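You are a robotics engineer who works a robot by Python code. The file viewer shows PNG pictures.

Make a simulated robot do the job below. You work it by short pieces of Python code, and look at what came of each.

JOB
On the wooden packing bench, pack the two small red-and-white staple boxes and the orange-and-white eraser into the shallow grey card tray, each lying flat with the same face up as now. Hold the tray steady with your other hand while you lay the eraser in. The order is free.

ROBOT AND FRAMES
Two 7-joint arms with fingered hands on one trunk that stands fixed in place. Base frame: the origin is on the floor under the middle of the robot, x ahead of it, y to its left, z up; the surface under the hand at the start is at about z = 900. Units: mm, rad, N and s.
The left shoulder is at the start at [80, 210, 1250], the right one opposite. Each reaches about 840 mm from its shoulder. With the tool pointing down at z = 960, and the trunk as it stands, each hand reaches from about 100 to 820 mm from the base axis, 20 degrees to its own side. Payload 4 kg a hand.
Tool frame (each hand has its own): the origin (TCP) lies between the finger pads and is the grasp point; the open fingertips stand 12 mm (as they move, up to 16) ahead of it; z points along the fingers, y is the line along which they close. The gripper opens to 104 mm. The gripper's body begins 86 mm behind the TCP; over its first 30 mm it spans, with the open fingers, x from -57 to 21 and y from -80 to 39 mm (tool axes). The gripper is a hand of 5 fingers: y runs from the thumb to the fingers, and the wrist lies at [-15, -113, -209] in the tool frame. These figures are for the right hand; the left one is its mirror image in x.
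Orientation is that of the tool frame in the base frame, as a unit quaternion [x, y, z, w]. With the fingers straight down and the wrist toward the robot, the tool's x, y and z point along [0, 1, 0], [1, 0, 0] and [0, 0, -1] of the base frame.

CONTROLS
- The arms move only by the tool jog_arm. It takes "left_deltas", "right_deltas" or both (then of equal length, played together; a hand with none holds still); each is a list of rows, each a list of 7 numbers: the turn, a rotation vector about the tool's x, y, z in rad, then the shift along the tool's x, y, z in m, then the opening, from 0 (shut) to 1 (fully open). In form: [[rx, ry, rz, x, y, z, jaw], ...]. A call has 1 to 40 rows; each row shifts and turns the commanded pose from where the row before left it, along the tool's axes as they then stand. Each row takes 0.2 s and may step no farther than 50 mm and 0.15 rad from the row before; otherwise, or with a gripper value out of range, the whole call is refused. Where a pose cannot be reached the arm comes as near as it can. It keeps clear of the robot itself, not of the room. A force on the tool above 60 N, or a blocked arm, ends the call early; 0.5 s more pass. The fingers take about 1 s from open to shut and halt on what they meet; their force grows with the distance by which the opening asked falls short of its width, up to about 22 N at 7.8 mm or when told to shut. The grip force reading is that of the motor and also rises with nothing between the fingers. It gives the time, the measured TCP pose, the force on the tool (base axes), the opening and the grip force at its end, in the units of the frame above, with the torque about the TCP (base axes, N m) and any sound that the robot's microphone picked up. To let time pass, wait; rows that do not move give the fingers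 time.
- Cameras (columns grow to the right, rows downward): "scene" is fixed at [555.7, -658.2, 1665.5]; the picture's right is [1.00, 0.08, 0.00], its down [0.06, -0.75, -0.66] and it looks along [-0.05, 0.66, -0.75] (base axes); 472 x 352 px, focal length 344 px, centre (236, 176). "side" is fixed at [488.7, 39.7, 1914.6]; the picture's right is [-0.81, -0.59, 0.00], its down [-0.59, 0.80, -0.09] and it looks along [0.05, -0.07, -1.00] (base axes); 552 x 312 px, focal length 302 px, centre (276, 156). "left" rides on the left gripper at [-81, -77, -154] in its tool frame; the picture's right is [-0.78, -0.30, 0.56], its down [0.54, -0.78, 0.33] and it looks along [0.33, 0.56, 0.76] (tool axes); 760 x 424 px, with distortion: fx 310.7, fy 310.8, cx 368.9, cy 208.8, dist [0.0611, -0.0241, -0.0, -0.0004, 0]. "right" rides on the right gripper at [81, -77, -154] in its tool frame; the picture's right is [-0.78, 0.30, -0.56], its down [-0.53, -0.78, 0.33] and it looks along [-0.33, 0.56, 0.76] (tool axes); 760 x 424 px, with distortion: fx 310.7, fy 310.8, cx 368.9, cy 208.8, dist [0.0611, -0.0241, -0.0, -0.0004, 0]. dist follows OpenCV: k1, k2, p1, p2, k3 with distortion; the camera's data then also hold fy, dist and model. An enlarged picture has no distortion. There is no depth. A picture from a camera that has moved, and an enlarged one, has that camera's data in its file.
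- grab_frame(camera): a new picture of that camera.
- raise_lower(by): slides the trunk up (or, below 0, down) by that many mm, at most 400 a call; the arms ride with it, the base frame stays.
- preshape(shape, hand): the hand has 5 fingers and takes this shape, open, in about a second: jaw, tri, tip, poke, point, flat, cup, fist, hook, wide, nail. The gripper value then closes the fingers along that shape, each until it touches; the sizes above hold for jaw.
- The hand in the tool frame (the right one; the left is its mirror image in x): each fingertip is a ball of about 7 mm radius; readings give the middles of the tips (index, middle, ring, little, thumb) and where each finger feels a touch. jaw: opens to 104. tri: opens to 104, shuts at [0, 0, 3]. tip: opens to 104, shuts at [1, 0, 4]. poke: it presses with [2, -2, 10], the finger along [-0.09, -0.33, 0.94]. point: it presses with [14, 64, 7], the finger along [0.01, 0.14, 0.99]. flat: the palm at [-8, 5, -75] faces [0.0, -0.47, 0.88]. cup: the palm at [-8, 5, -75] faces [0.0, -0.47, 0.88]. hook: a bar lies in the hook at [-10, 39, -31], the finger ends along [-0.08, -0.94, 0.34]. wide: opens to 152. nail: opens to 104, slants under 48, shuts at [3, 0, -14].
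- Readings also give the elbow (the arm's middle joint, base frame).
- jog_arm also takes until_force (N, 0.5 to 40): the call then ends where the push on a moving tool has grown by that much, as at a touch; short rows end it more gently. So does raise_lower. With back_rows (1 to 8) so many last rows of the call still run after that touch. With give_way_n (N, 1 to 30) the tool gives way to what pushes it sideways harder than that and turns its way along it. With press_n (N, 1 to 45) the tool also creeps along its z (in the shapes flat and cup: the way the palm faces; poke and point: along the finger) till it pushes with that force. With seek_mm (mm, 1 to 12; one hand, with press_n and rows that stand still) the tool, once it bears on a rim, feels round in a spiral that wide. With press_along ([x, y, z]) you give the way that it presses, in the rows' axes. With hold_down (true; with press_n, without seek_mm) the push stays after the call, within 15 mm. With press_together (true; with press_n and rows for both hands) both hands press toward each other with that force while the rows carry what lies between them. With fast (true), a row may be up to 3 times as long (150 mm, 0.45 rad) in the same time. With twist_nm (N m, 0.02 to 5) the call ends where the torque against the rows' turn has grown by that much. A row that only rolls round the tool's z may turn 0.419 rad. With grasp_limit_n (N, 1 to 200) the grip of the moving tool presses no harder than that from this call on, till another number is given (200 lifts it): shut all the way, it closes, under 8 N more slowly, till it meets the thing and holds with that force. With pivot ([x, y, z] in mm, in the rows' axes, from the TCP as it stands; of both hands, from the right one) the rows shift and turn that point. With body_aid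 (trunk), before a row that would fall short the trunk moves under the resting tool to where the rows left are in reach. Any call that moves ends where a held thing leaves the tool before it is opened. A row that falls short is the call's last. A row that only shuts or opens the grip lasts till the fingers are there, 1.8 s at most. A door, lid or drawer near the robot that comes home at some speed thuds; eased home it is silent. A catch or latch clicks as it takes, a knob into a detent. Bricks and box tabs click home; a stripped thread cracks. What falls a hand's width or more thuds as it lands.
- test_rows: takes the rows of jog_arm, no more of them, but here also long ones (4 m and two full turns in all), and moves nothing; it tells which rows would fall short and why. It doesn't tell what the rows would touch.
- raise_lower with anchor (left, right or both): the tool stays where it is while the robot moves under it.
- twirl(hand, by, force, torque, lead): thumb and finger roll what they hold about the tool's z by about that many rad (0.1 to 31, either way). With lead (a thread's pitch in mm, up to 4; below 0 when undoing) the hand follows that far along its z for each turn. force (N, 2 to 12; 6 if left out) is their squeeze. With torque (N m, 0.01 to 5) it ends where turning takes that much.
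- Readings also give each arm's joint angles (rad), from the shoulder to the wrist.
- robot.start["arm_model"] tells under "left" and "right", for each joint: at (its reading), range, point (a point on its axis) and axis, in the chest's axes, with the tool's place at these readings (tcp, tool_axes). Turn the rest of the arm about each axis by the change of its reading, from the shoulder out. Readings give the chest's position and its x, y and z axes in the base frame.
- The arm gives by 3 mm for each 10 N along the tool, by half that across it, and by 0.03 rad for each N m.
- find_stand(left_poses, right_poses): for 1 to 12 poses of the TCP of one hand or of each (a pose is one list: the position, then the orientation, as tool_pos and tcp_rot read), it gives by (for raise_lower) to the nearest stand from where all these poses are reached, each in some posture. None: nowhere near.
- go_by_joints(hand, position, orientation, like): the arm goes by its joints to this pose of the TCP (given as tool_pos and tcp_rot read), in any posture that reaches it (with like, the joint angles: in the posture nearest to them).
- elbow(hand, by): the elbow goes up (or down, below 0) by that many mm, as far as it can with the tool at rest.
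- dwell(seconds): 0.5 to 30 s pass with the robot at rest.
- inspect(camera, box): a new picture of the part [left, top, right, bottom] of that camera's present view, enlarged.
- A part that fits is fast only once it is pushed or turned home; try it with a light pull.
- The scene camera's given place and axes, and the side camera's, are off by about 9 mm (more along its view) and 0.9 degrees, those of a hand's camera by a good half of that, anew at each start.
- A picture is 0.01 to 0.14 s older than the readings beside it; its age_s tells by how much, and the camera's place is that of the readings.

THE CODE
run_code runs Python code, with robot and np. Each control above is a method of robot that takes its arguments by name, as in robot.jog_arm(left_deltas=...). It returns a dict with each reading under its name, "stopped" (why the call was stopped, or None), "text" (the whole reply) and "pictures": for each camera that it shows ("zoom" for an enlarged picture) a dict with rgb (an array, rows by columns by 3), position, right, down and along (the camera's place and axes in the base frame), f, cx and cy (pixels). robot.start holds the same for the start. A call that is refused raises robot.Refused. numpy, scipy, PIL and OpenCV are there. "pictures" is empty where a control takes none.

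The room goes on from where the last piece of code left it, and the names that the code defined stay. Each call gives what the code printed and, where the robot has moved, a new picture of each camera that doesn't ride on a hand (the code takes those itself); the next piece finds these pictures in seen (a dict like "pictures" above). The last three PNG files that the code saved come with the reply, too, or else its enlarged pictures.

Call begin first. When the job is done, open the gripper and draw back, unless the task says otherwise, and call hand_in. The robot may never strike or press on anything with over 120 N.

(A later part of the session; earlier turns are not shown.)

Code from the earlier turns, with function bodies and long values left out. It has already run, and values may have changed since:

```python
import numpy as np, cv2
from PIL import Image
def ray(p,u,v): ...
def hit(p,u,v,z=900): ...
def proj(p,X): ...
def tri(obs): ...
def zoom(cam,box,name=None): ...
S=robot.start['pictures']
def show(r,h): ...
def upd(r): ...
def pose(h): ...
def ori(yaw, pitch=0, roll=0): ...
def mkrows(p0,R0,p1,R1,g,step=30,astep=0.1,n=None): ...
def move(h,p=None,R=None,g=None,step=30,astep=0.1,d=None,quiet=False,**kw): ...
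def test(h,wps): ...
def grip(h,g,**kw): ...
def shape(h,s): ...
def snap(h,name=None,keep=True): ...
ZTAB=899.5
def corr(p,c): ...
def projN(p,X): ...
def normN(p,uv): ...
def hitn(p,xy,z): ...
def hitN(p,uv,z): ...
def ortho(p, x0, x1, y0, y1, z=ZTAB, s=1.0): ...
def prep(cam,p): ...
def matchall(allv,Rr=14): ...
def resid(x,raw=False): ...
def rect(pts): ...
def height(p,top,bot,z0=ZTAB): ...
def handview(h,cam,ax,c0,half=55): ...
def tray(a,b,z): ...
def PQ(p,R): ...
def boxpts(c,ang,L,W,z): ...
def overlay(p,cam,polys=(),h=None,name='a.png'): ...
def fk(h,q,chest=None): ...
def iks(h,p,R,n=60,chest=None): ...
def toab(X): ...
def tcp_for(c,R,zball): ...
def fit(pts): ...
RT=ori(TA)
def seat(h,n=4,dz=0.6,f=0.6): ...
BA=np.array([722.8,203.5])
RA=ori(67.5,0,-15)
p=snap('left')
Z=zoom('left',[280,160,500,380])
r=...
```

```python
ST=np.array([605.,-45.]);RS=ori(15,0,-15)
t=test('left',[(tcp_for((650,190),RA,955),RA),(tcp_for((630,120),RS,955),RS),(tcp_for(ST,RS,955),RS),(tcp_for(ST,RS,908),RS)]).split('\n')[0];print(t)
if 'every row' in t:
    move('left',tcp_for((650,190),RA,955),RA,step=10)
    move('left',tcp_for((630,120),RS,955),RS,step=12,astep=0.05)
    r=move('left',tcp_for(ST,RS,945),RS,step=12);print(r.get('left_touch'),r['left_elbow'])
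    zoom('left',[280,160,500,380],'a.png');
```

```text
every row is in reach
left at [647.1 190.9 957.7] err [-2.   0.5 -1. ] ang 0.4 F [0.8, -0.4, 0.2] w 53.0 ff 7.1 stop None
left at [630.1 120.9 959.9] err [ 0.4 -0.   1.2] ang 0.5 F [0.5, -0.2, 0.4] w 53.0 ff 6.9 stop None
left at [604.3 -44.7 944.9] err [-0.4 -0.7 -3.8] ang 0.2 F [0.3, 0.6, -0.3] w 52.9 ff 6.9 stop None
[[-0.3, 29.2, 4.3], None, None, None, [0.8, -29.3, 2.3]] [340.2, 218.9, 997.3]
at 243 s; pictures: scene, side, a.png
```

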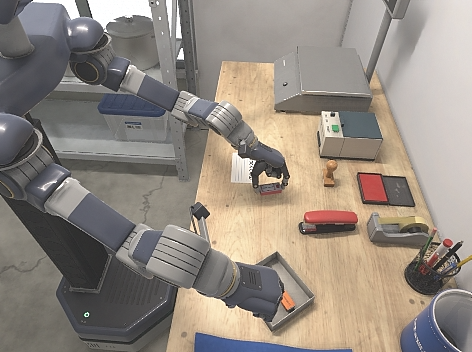

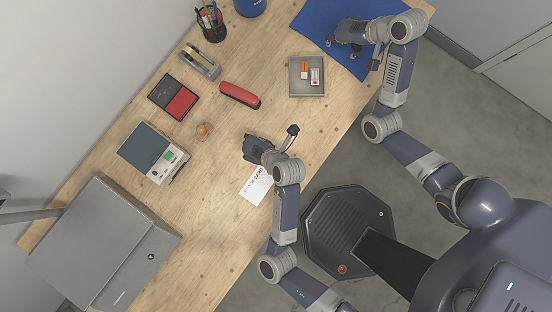

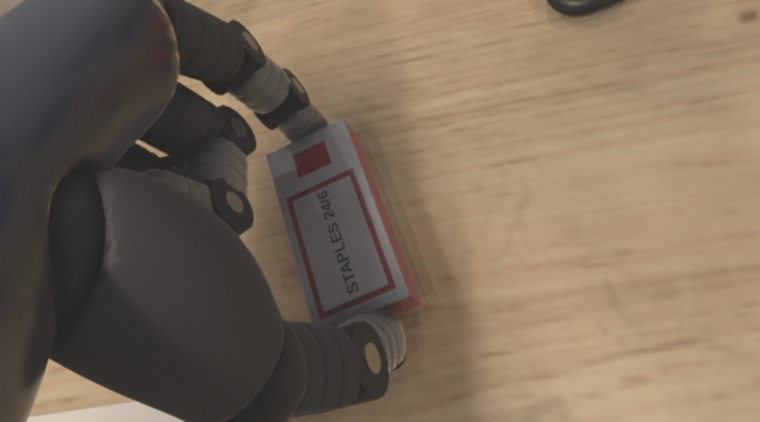

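```python
move('left',tcp_for(ST,RS,917),RS,step=5)
r=move('left',tcp_for(ST,RS,904),RS,step=1.0,until_force=1.5)
r=upd(robot.dwell(seconds=0.5));print(r['left_mean force'],r['left_tool_pos'])
if r['left_tool_pos'][2]<913.5:
    grip('left',0.72);r=upd(robot.dwell(seconds=0.6));print(r['left_gripper_width'],r.get('left_touch'))
    if r['left_gripper_width']>62:
        move('left',d=[0,0,40],step=5)
        move('left',[590,30,1020],step=20)
        move('left',[540,240,1060],ori(0))
        grip('right',0.72)
        r=move('right',[605,-100,1010],ori(15),step=25)
        r=move('right',[608,-65,965],ori(15),step=15)
        B5=zoom('right',[200,190,420,380],'a.png')
```

```text
left at [606.2 -42.1 921.5] err [1.5 1.9 0.8] ang 0.2 F [0.1, -0.2, -1.1] w 52.9 ff 7.0 stop None
left at [604.8 -44.6 912. ] err [ 0.1 -0.6  4.3] ang 0.2 F [0.6, -0.1, -0.8] w 53.0 ff 7.6 stop stopped in row 14 (left hand): the force on the tool changed by as much as was asked; the commanded pose now lies on the row's line, as far along as the tool got
[0.23, 0.16, -0.28] [604.8, -44.7, 912.0]
left pos [604.8, -44.6, 912.2] rot [0.604, 0.786, -0.077, 0.103] F [-0.1, -0.5, -0.7] w 75.4 ff 0.0 stop None
75.4 None
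left at [604.5 -44.5 952.6] err [-0.3  0.1  0.4] ang 0.0 F [-0.5, 0.6, -0.3] w 75.4 ff 0.0 stop None
left at [ 591.1   29.5 1019.8] err [ 1.1 -0.5 -0.2] ang 0.0 F [-0.5, -0.3, -0.2] w 75.4 ff 0.1 stop None
left at [ 540.   240.4 1059.6] err [ 0.   0.4 -0.4] ang 0.3 F [-1.0, -0.6, -0.1] w 75.4 ff 0.1 stop None
right pos [568.9, -400.7, 1040.1] rot [0.644, 0.765, 0.001, 0.003] F [0.4, -0.4, -0.3] w 74.8 ff 0.2 stop None
right at [ 604.3  -98.5 1008.5] err [-0.7  1.5 -1.5] ang 0.2 F [-0.5, 0.1, -0.8] w 74.7 ff 0.0 stop None
right at [608.5 -65.5 965.8] err [ 0.5 -0.5  0.8] ang 0.3 F [-0.6, 0.4, 0.7] w 74.7 ff 0.1 stop None
at 262 s; pictures: scene, side, a.png
```

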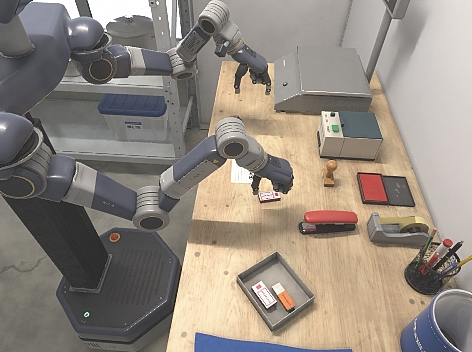

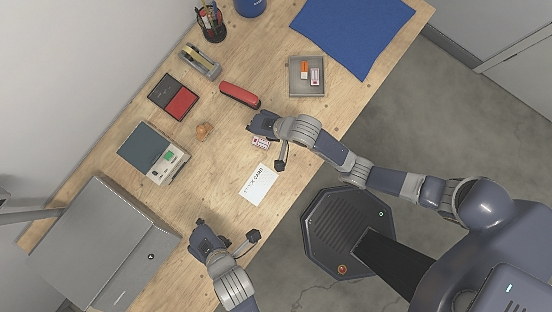

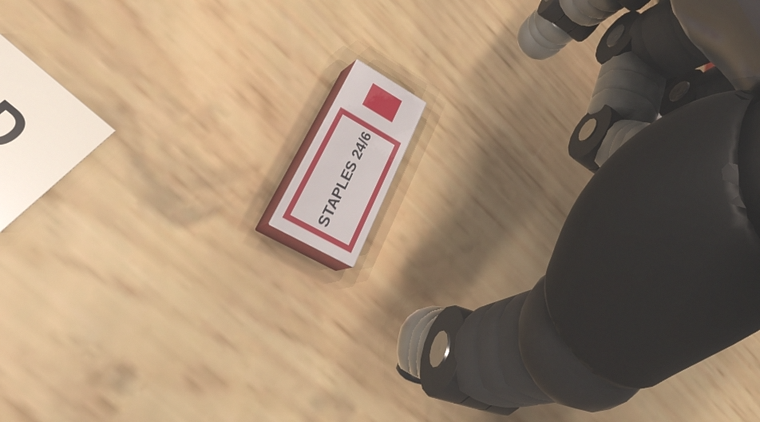

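```python
b5=corr(B5,'right');pts=[hit(b5,u,v,ZTAB+13.5) for u,v in [(269,224),(357,59),(426,103),(352,267)]];rect(pts)
CB,AB=fit(pts);RR=ori(AB)
move('right',[*CB,935],RR,step=10)
r=move('right',[*CB,921],RR,step=4,until_force=2.5)
if not r['stopped']:
    r=move('right',[*CB,906],RR,step=1.5,until_force=1.5);print(r.get('right_touch'))
if r['right_tool_pos'][2]<914:
    move('right',[*CB,912.8],RR,step=1)
    r=grip('right',0.0,grasp_limit_n=7)
    r=upd(robot.dwell(seconds=1.0));show(r,'right');print(r['right_mean force'],r.get('right_touch'))
    B1=zoom('right',[260,170,480,380]);PB1=pose('right')
    r=move('right',d=[0,0,20],step=4)
    r=upd(robot.dwell(seconds=0.8));show(r,'right');print(r['right_mean force'],r.get('right_touch'))
    B2=zoom('right',[260,170,480,380])
    Image.fromarray(np.vstack([B1['rgb'],B2['rgb']])).save('a.png')
```

```text
c [605.9 -44.5 913. ] L 57.6 @14.8  W 27.3 @-75.7
right at [605.9 -46.4 935.4] err [ 0.  -1.9  0.4] ang 0.3 F [-0.2, 0.5, -0.1] w 74.7 ff 0.1 stop None
right at [606.2 -44.2 920.6] err [ 0.3  0.3 -0.4] ang 0.3 F [0.5, -0.4, 0.6] w 74.7 ff 0.0 stop None
right at [606.7 -44.3 911.6] err [0.8 0.2 5.6] ang 0.3 F [-0.6, -0.7, 0.3] w 74.8 ff 0.0 stop stopped in row 9 (right hand): the force on the tool changed by as much as was asked; the commanded pose now lies on the row's line, as far along as the tool got
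None
right at [605.  -43.5 911.9] err [-0.9  1.  -0.9] ang 0.4 F [0.1, 0.3, 0.7] w 74.8 ff 0.1 stop None
right pos [605.2, -43.6, 912.1] rot [0.613, 0.79, -0.001, 0.001] F [0.8, -0.6, -0.1] w 53.7 ff 7.0 stop None
right pos [605.1, -43.7, 912.0] rot [0.613, 0.79, 0.0, 0.002] F [-0.4, 0.1, 0.2] w 53.1 ff 6.5 stop None
[0.25, 0.03, 0.35] [[0.2, 29.8, 4.9], None, None, None, [0.5, -30.1, 2.3]]
right at [605.6 -43.6 932.1] err [0.5 0.1 0.1] ang 0.2 F [-0.1, -0.3, 0.0] w 53.1 ff 7.0 stop None
right pos [605.6, -43.7, 931.8] rot [0.613, 0.79, -0.001, 0.001] F [-0.5, -0.3, 0.1] w 53.1 ff 6.7 stop None
[0.02, 0.2, -0.26] [[-0.6, 28.4, 4.3], None, None, None, [-0.4, -29.4, 2.9]]
at 272 s; pictures: scene, side, a.png
```

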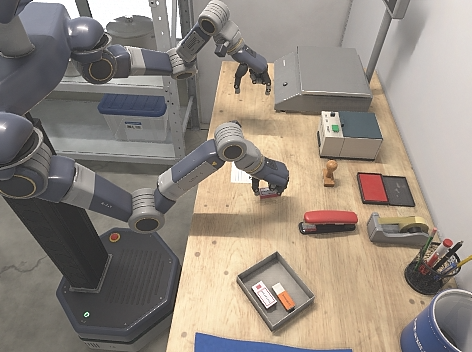

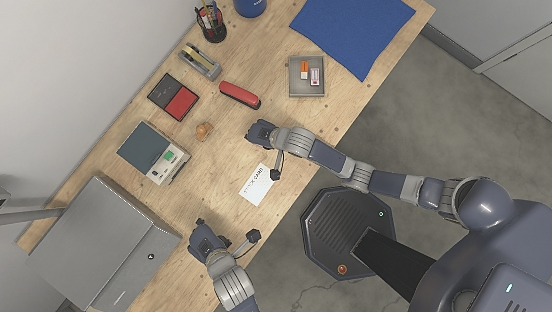

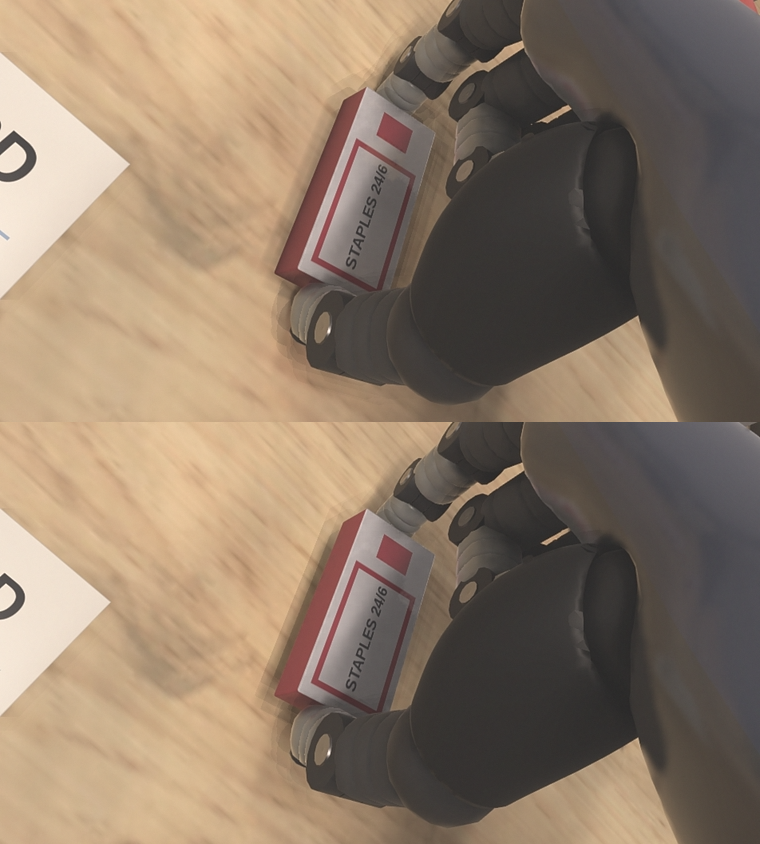

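```python
print(test('right',[([606,-44,977],RR),(tray(-1,34,977),RT),(tray(-1,34,915),RT)]).split('\n')[0])
move('right',d=[0,0,45],step=8)
r=move('right',tray(-1,34,977),RT,step=12,astep=0.05);print(r.get('right_touch'),r['right_elbow'])
r=move('right',tray(-1,34,953),RT,step=5)
Z=zoom('right',[210,130,500,400],'a.png')
zoom('side',[280,45,340,105],'b.png');
```

```text
every row is in reach
right at [605.7 -44.2 977.3] err [ 0.1 -0.5  0.5] ang 0.0 F [0.1, 0.2, 0.3] w 52.5 ff 7.0 stop None
right at [ 646.4 -295.3  976.3] err [-0.6  0.3 -0.7] ang 0.6 F [1.2, -0.5, -1.2] w 52.5 ff 7.0 stop None
[[0.1, 28.0, 3.6], None, None, None, [0.1, -30.2, 3.0]] [331.5, -197.4, 989.3]
right at [ 647.2 -297.   953.7] err [ 0.2 -1.4  0.7] ang 0.5 F [0.5, 0.1, -0.4] w 52.5 ff 7.3 stop None
at 280 s; pictures: scene, side, a.png, b.png
```

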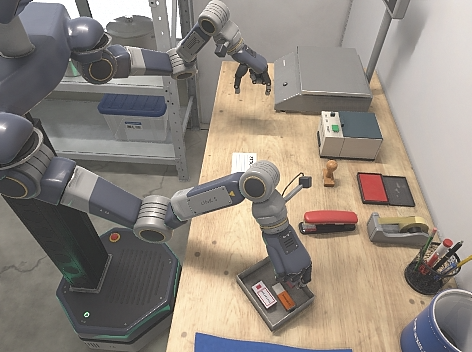

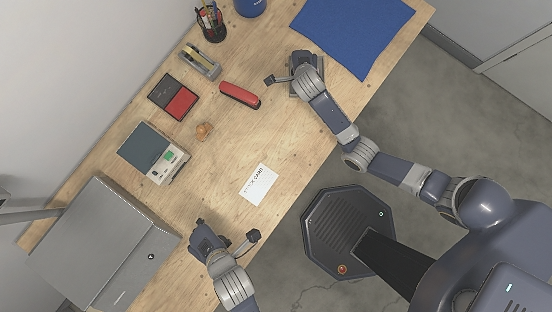

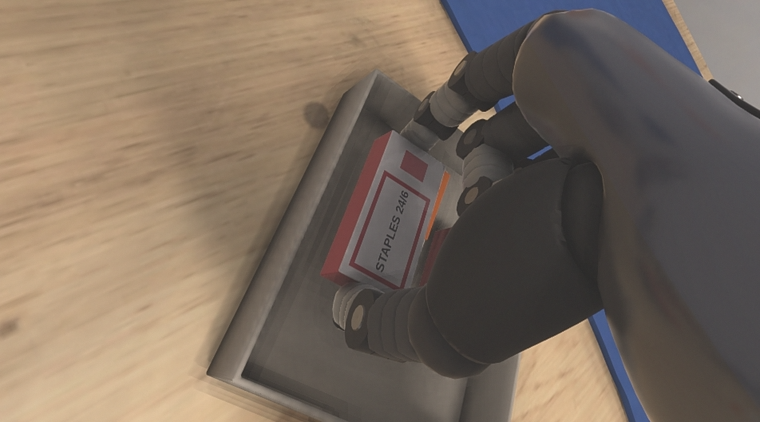

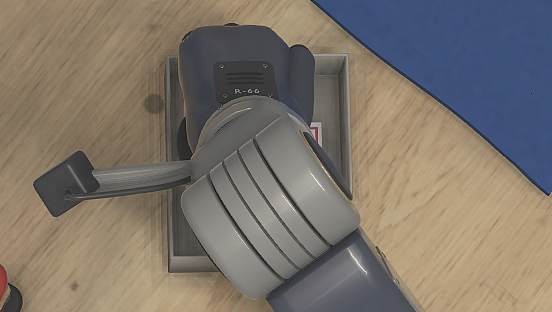

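```python
z=corr(Z,'right');pz=pose('right')[0][2]
print('TCP',toab(pose('right')[0]))
print('wall outer',[toab(hit(z,u,v,934.5)) for u,v in [(233,384),(377,69)]],'inner',[toab(hit(z,u,v,934.5)) for u,v in [(242,376),(379,74)]],'bottom',[toab(hit(z,u,v,ZTAB)) for u,v in [(206,374),(343,95)]])
print('box top',[toab(hit(z,u,v,pz+1.0)) for u,v in [(338,273),(393,130),(445,166)]],'bottom',[toab(hit(z,u,v,pz-12.5)) for u,v in [(321,275),(375,139)]])
```

```text
TCP [ 0.3 33.3]
wall outer [array([-67.6,  56.4]), array([65.3, 56.6])] inner [array([-64.7,  54.9]), array([63.7, 54.8])] bottom [array([-66.8,  55.8]), array([67.1, 55.9])]
box top [array([-29.2,  46.4]), array([28.9, 47. ]), array([28.9, 19.8])] bottom [array([-28.6,  46.2]), array([29.5, 47.1])]
at 280 s; pictures: none, as the robot has not moved
```

```python
r=move('right',tray(-1,34,940),RT,step=3,until_force=2.5);print(toab(pose('right')[0]))
if not r['stopped']: r=move('right',tray(-1,34,921),RT,step=2,until_force=2.5);print(toab(pose('right')[0]),r.get('right_touch'))
if not r['stopped']:
    r=move('right',tray(-1,34,910),RT,step=1.0,until_force=1.8)
r=upd(robot.dwell(seconds=0.6));show(r,'right');print(r['right_mean force'],r.get('right_touch'),toab(r['right_tool_pos']))
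zoom('right',[210,130,500,400],'a.png');zoom('scene',[220,225,340,340],'b.png');
```

```text
right at [ 646.5 -295.   939.1] err [-0.5  0.6 -0.9] ang 0.3 F [-0.5, 0.6, -0.4] w 52.8 ff 6.8 stop None
[-1.7 34. ]
right at [ 646.8 -295.1  921.6] err [-0.2  0.5  0.6] ang 0.2 F [0.2, 0.0, -0.4] w 52.8 ff 7.1 stop None
[-1.5 34.2] [[0.0, 27.8, 4.2], None, None, None, [0.1, -29.1, 3.5]]
right at [ 647.8 -294.2  916. ] err [0.8 1.4 6. ] ang 0.2 F [0.6, 0.6, 0.7] w 52.7 ff 7.5 stop stopped in row 8 (right hand): the force on the tool changed by as much as was asked; the commanded pose now lies on the row's line, as far along as the tool got
right pos [647.9, -294.3, 916.0] rot [0.946, 0.323, 0.0, -0.002] F [0.2, 0.5, -1.0] w 52.7 ff 6.6 stop None
[-0.04, 0.04, -0.36] [[0.3, 27.9, 4.0], None, None, None, [1.8, -29.9, 3.5]] [-1.4 35.5]
at 287 s; pictures: scene, side, a.png, b.png
```

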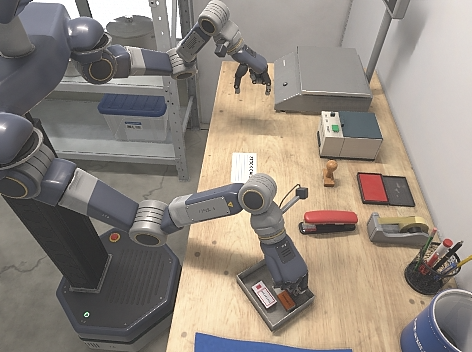

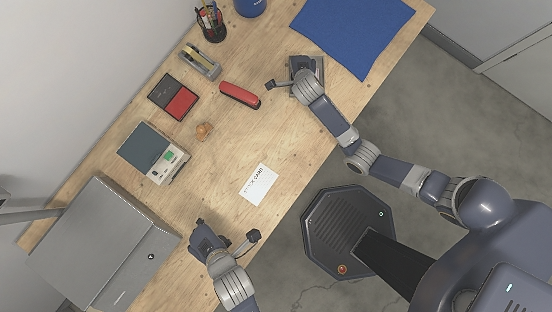

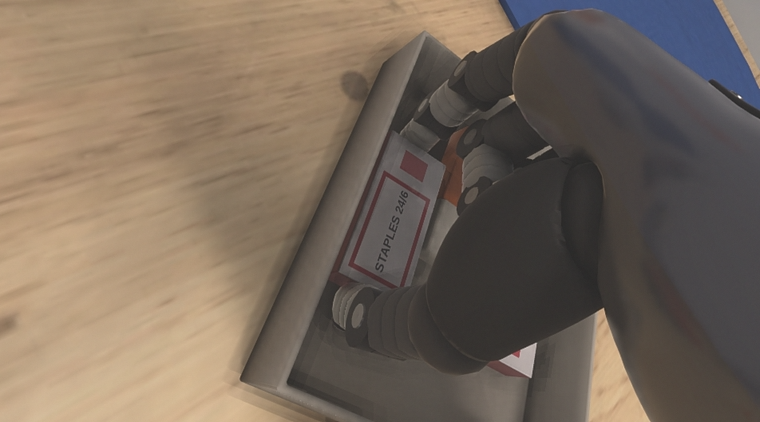

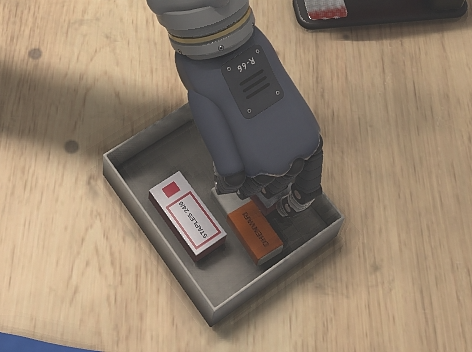

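```python
r=upd(robot.dwell(seconds=0.5));show(r,'right');print(r['right_mean force'],r.get('right_touch'),toab(r['right_tool_pos']))
if r.get('right_touch') and r['right_tool_pos'][2]<918:
    seat('right',n=2,dz=0.6,f=0.3)
    r=grip('right',0.63);r=upd(robot.dwell(seconds=0.8));print(r.get('right_touch'),r['right_fingertips'],r['right_gripper_width'],r['right_mean force'])
zoom('right',[210,130,500,400],'a.png');
```

```text
right pos [647.9, -294.3, 916.1] rot [0.946, 0.323, 0.0, -0.002] F [-0.3, -0.2, 1.3] w 52.5 ff 7.5 stop None
[-0.47, 0.33, -0.3] [[0.2, 27.9, 4.3], None, None, None, [1.2, -29.9, 3.4]] [-1.4 35.5]
[648.0, -294.0, 915.8] [0.48, -0.5, 1.39]
right pos [645.8, -294.5, 915.9] rot [0.946, 0.323, 0.0, -0.002] F [-0.6, 0.4, 2.6] w 70.0 ff 0.0 stop None
[[3.2, 40.8, 11.8], None, None, None, None] [[0.0, 36.7, 3.7], [-8.6, -4.5, -48.6], [-25.0, -7.0, -56.9], [-35.8, -8.2, -63.1], [0.3, -36.7, 2.9]] 61.8 [0.2, -0.03, 2.29]
at 291 s; pictures: scene, side, a.png
```

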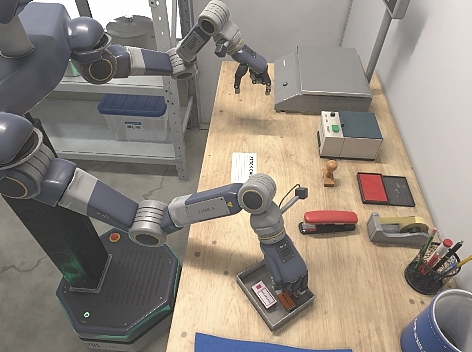

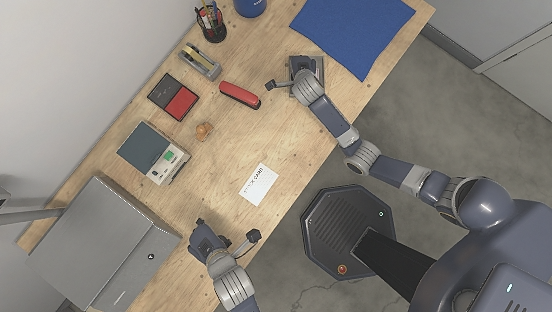

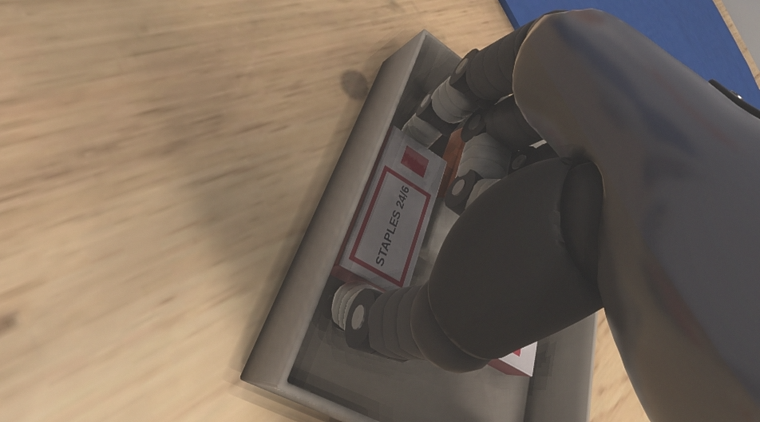

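```python
move('right',d=[0,0,2.5],step=1.3)
grip('right',0.67)
r=upd(robot.dwell(seconds=0.8));print(r.get('right_touch'),r['right_fingertips'],r['right_gripper_width'],r['right_tool_pos'])
if r['right_gripper_width']>62 and not r.get('right_touch'):
    r=move('right',d=[0,0,36],step=3);print(r.get('right_touch'))
    move('right',d=[0,0,40],step=10)
    move('right',tray(-10,-50,1015),step=15)
ZF1=zoom('right',[170,130,450,380],'a.png')
```

```text
right at [ 646.9 -296.3  917.9] err [-0.1 -1.1 -1.8] ang 0.0 F [0.2, 0.2, 0.4] w 68.7 ff 0.0 stop None
right pos [647.1, -296.1, 917.9] rot [0.946, 0.323, 0.0, -0.002] F [0.8, 0.2, -0.8] w 72.3 ff 0.3 stop None
None [[-0.5, 42.4, 3.8], [-8.6, -4.0, -47.1], [-25.2, -8.1, -55.2], [-36.3, -8.0, -61.9], [0.0, -43.5, 2.0]] 72.4 [647.1, -296.1, 917.9]
right at [ 646.7 -294.8  954.2] err [-0.4  1.3  0.3] ang 0.0 F [0.1, 0.1, 0.7] w 72.4 ff 0.0 stop None
None
right at [ 647.9 -296.1  993. ] err [ 1.2 -1.3 -1.2] ang 0.0 F [0.1, 0.9, -0.6] w 72.4 ff 0.0 stop None
right at [ 573.6 -339.7 1015.6] err [-1.5  0.2  0.6] ang 0.1 F [0.1, -0.7, 0.1] w 72.4 ff 0.2 stop None
at 299 s; pictures: scene, side, a.png
```

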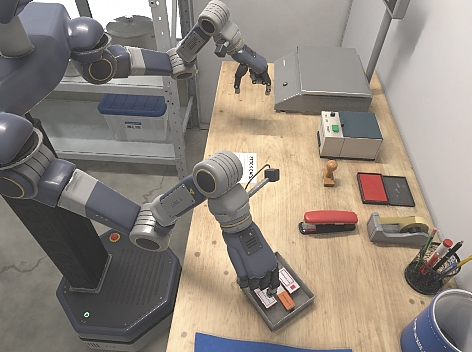

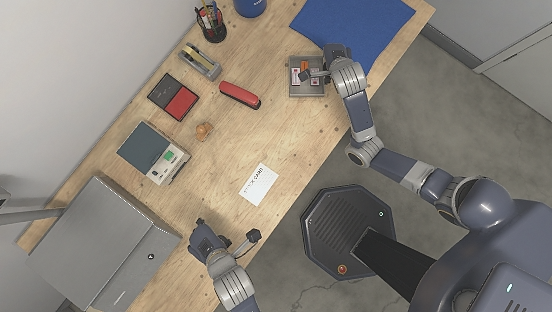

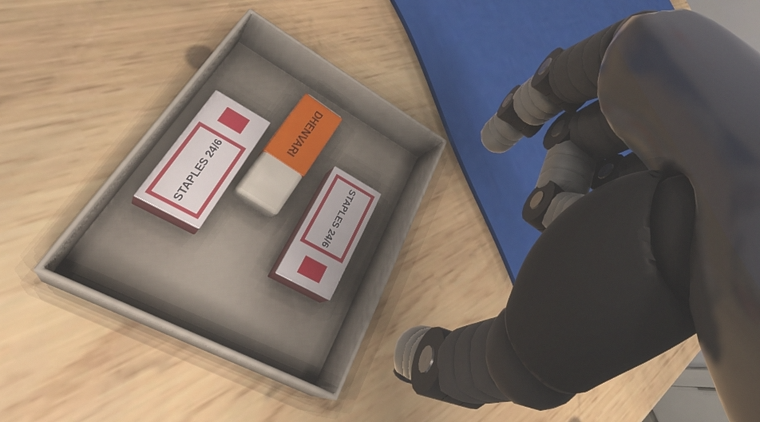

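```python
move('right',d=[0,0,40])
move('right',[520,-200,1080],ori(0))
move('left',[520,240,1090],ori(0))
grip('right',1.0);grip('left',1.0)
r=upd(robot.dwell(seconds=1.5));show(r,'left');show(r,'right')
z=corr(ZF1,'right');print('tray corners',[toab(hit(z,u,v,934.5)) for u,v in [(35,270),(251,11),(446,141),(335,398)]])
zoom('scene',[220,240,330,340],'a.png')
now={c:robot.grab_frame(camera=c)['pictures'][c]['rgb'] for c in ('scene','side')}
im=np.hstack([S['scene']['rgb'],now['scene']]);Image.fromarray(cv2.resize(im,None,fx=1.6,fy=1.6,interpolation=cv2.INTER_CUBIC)).save('b.png')
zoom('scene',[265,35,400,170],'c.png');
```

```text
right at [ 572.6 -339.1 1055.8] err [-1.   0.6  0.2] ang 0.1 F [-0.1, 0.8, -1.2] w 72.4 ff 0.1 stop None
right at [ 520.3 -200.5 1079.6] err [ 0.3 -0.5 -0.4] ang 0.6 F [-0.3, -0.1, -0.2] w 72.4 ff 0.0 stop None
left at [ 519.1  239.2 1089.9] err [-0.9 -0.8 -0.1] ang 0.3 F [0.1, -1.0, -0.6] w 75.4 ff 0.1 stop None
right pos [520.3, -200.5, 1079.7] rot [0.704, 0.71, 0.0, 0.003] F [-0.2, 0.7, -0.4] w 90.9 ff 0.0 stop None
left pos [519.3, 239.1, 1090.1] rot [0.707, 0.707, -0.002, 0.001] F [-0.5, -0.5, 0.0] w 102.3 ff 0.2 stop None
left pos [519.3, 239.1, 1090.1] rot [0.707, 0.707, -0.002, 0.001] F [0.2, 0.2, 0.1] w 98.0 ff 0.1 stop None
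right pos [520.3, -200.5, 1079.7] rot [0.704, 0.71, 0.0, 0.003] F [-0.6, 0.0, -0.2] w 90.9 ff 0.0 stop None
tray corners [array([-67.1,  54.7]), array([64.8, 54.2]), array([ 65.3, -60.4]), array([-66.7, -60.1])]
at 312 s; pictures: scene, side, a.png, b.png, c.png
```

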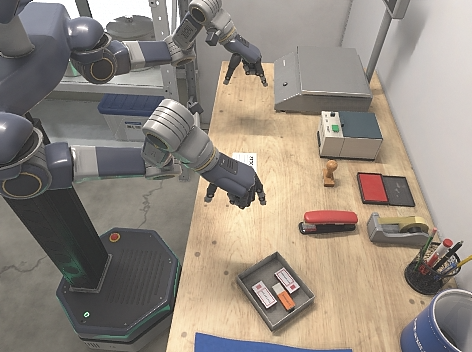

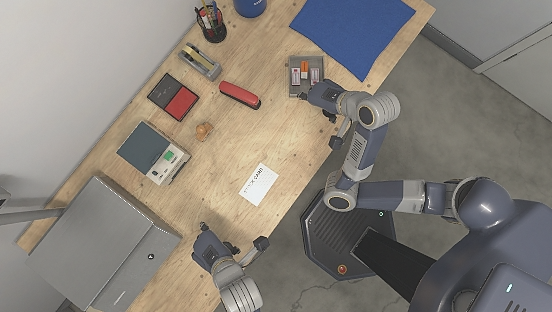

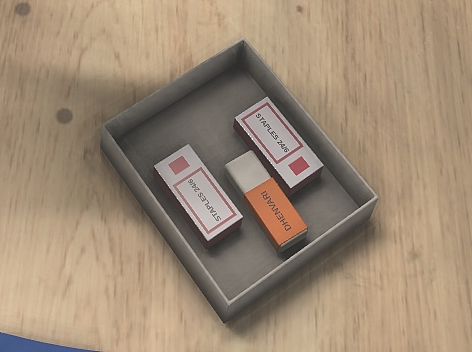

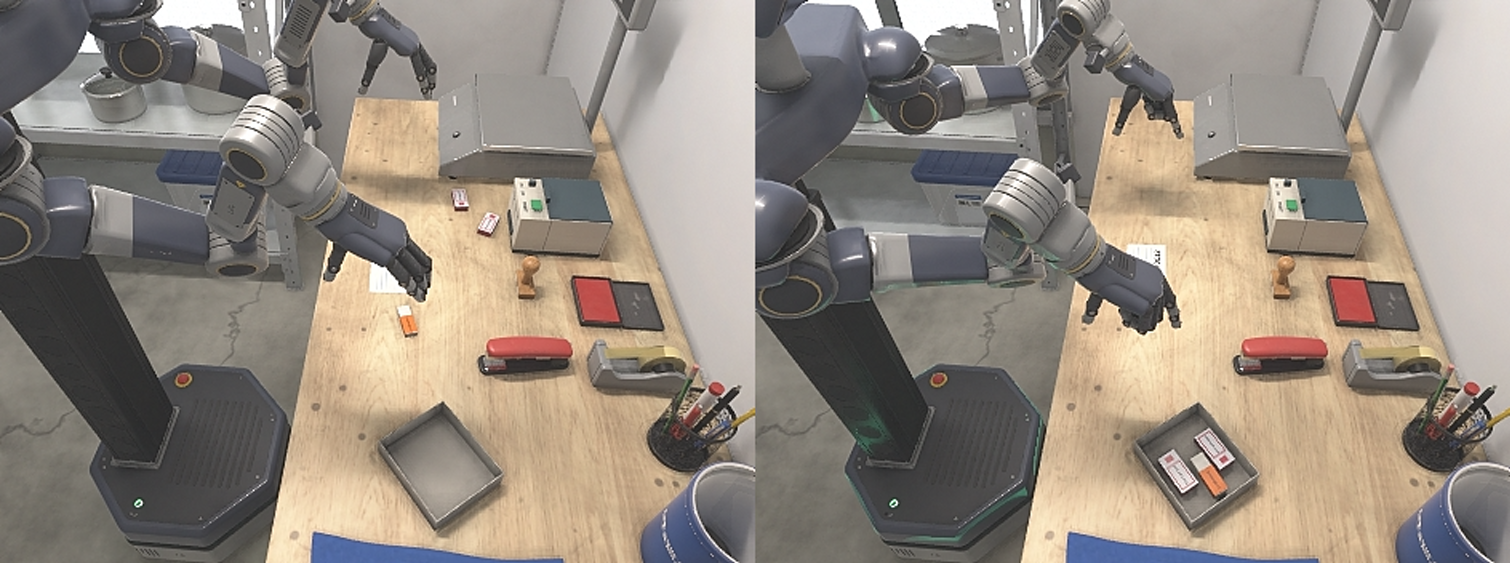

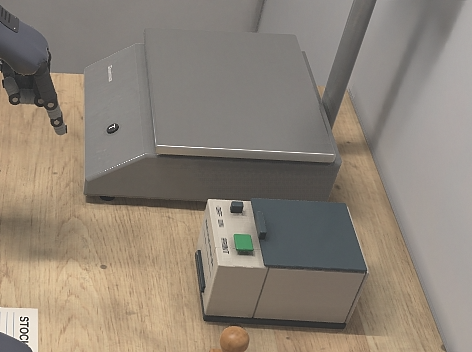

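Request:
hand_in()

```text
Handed in.
```

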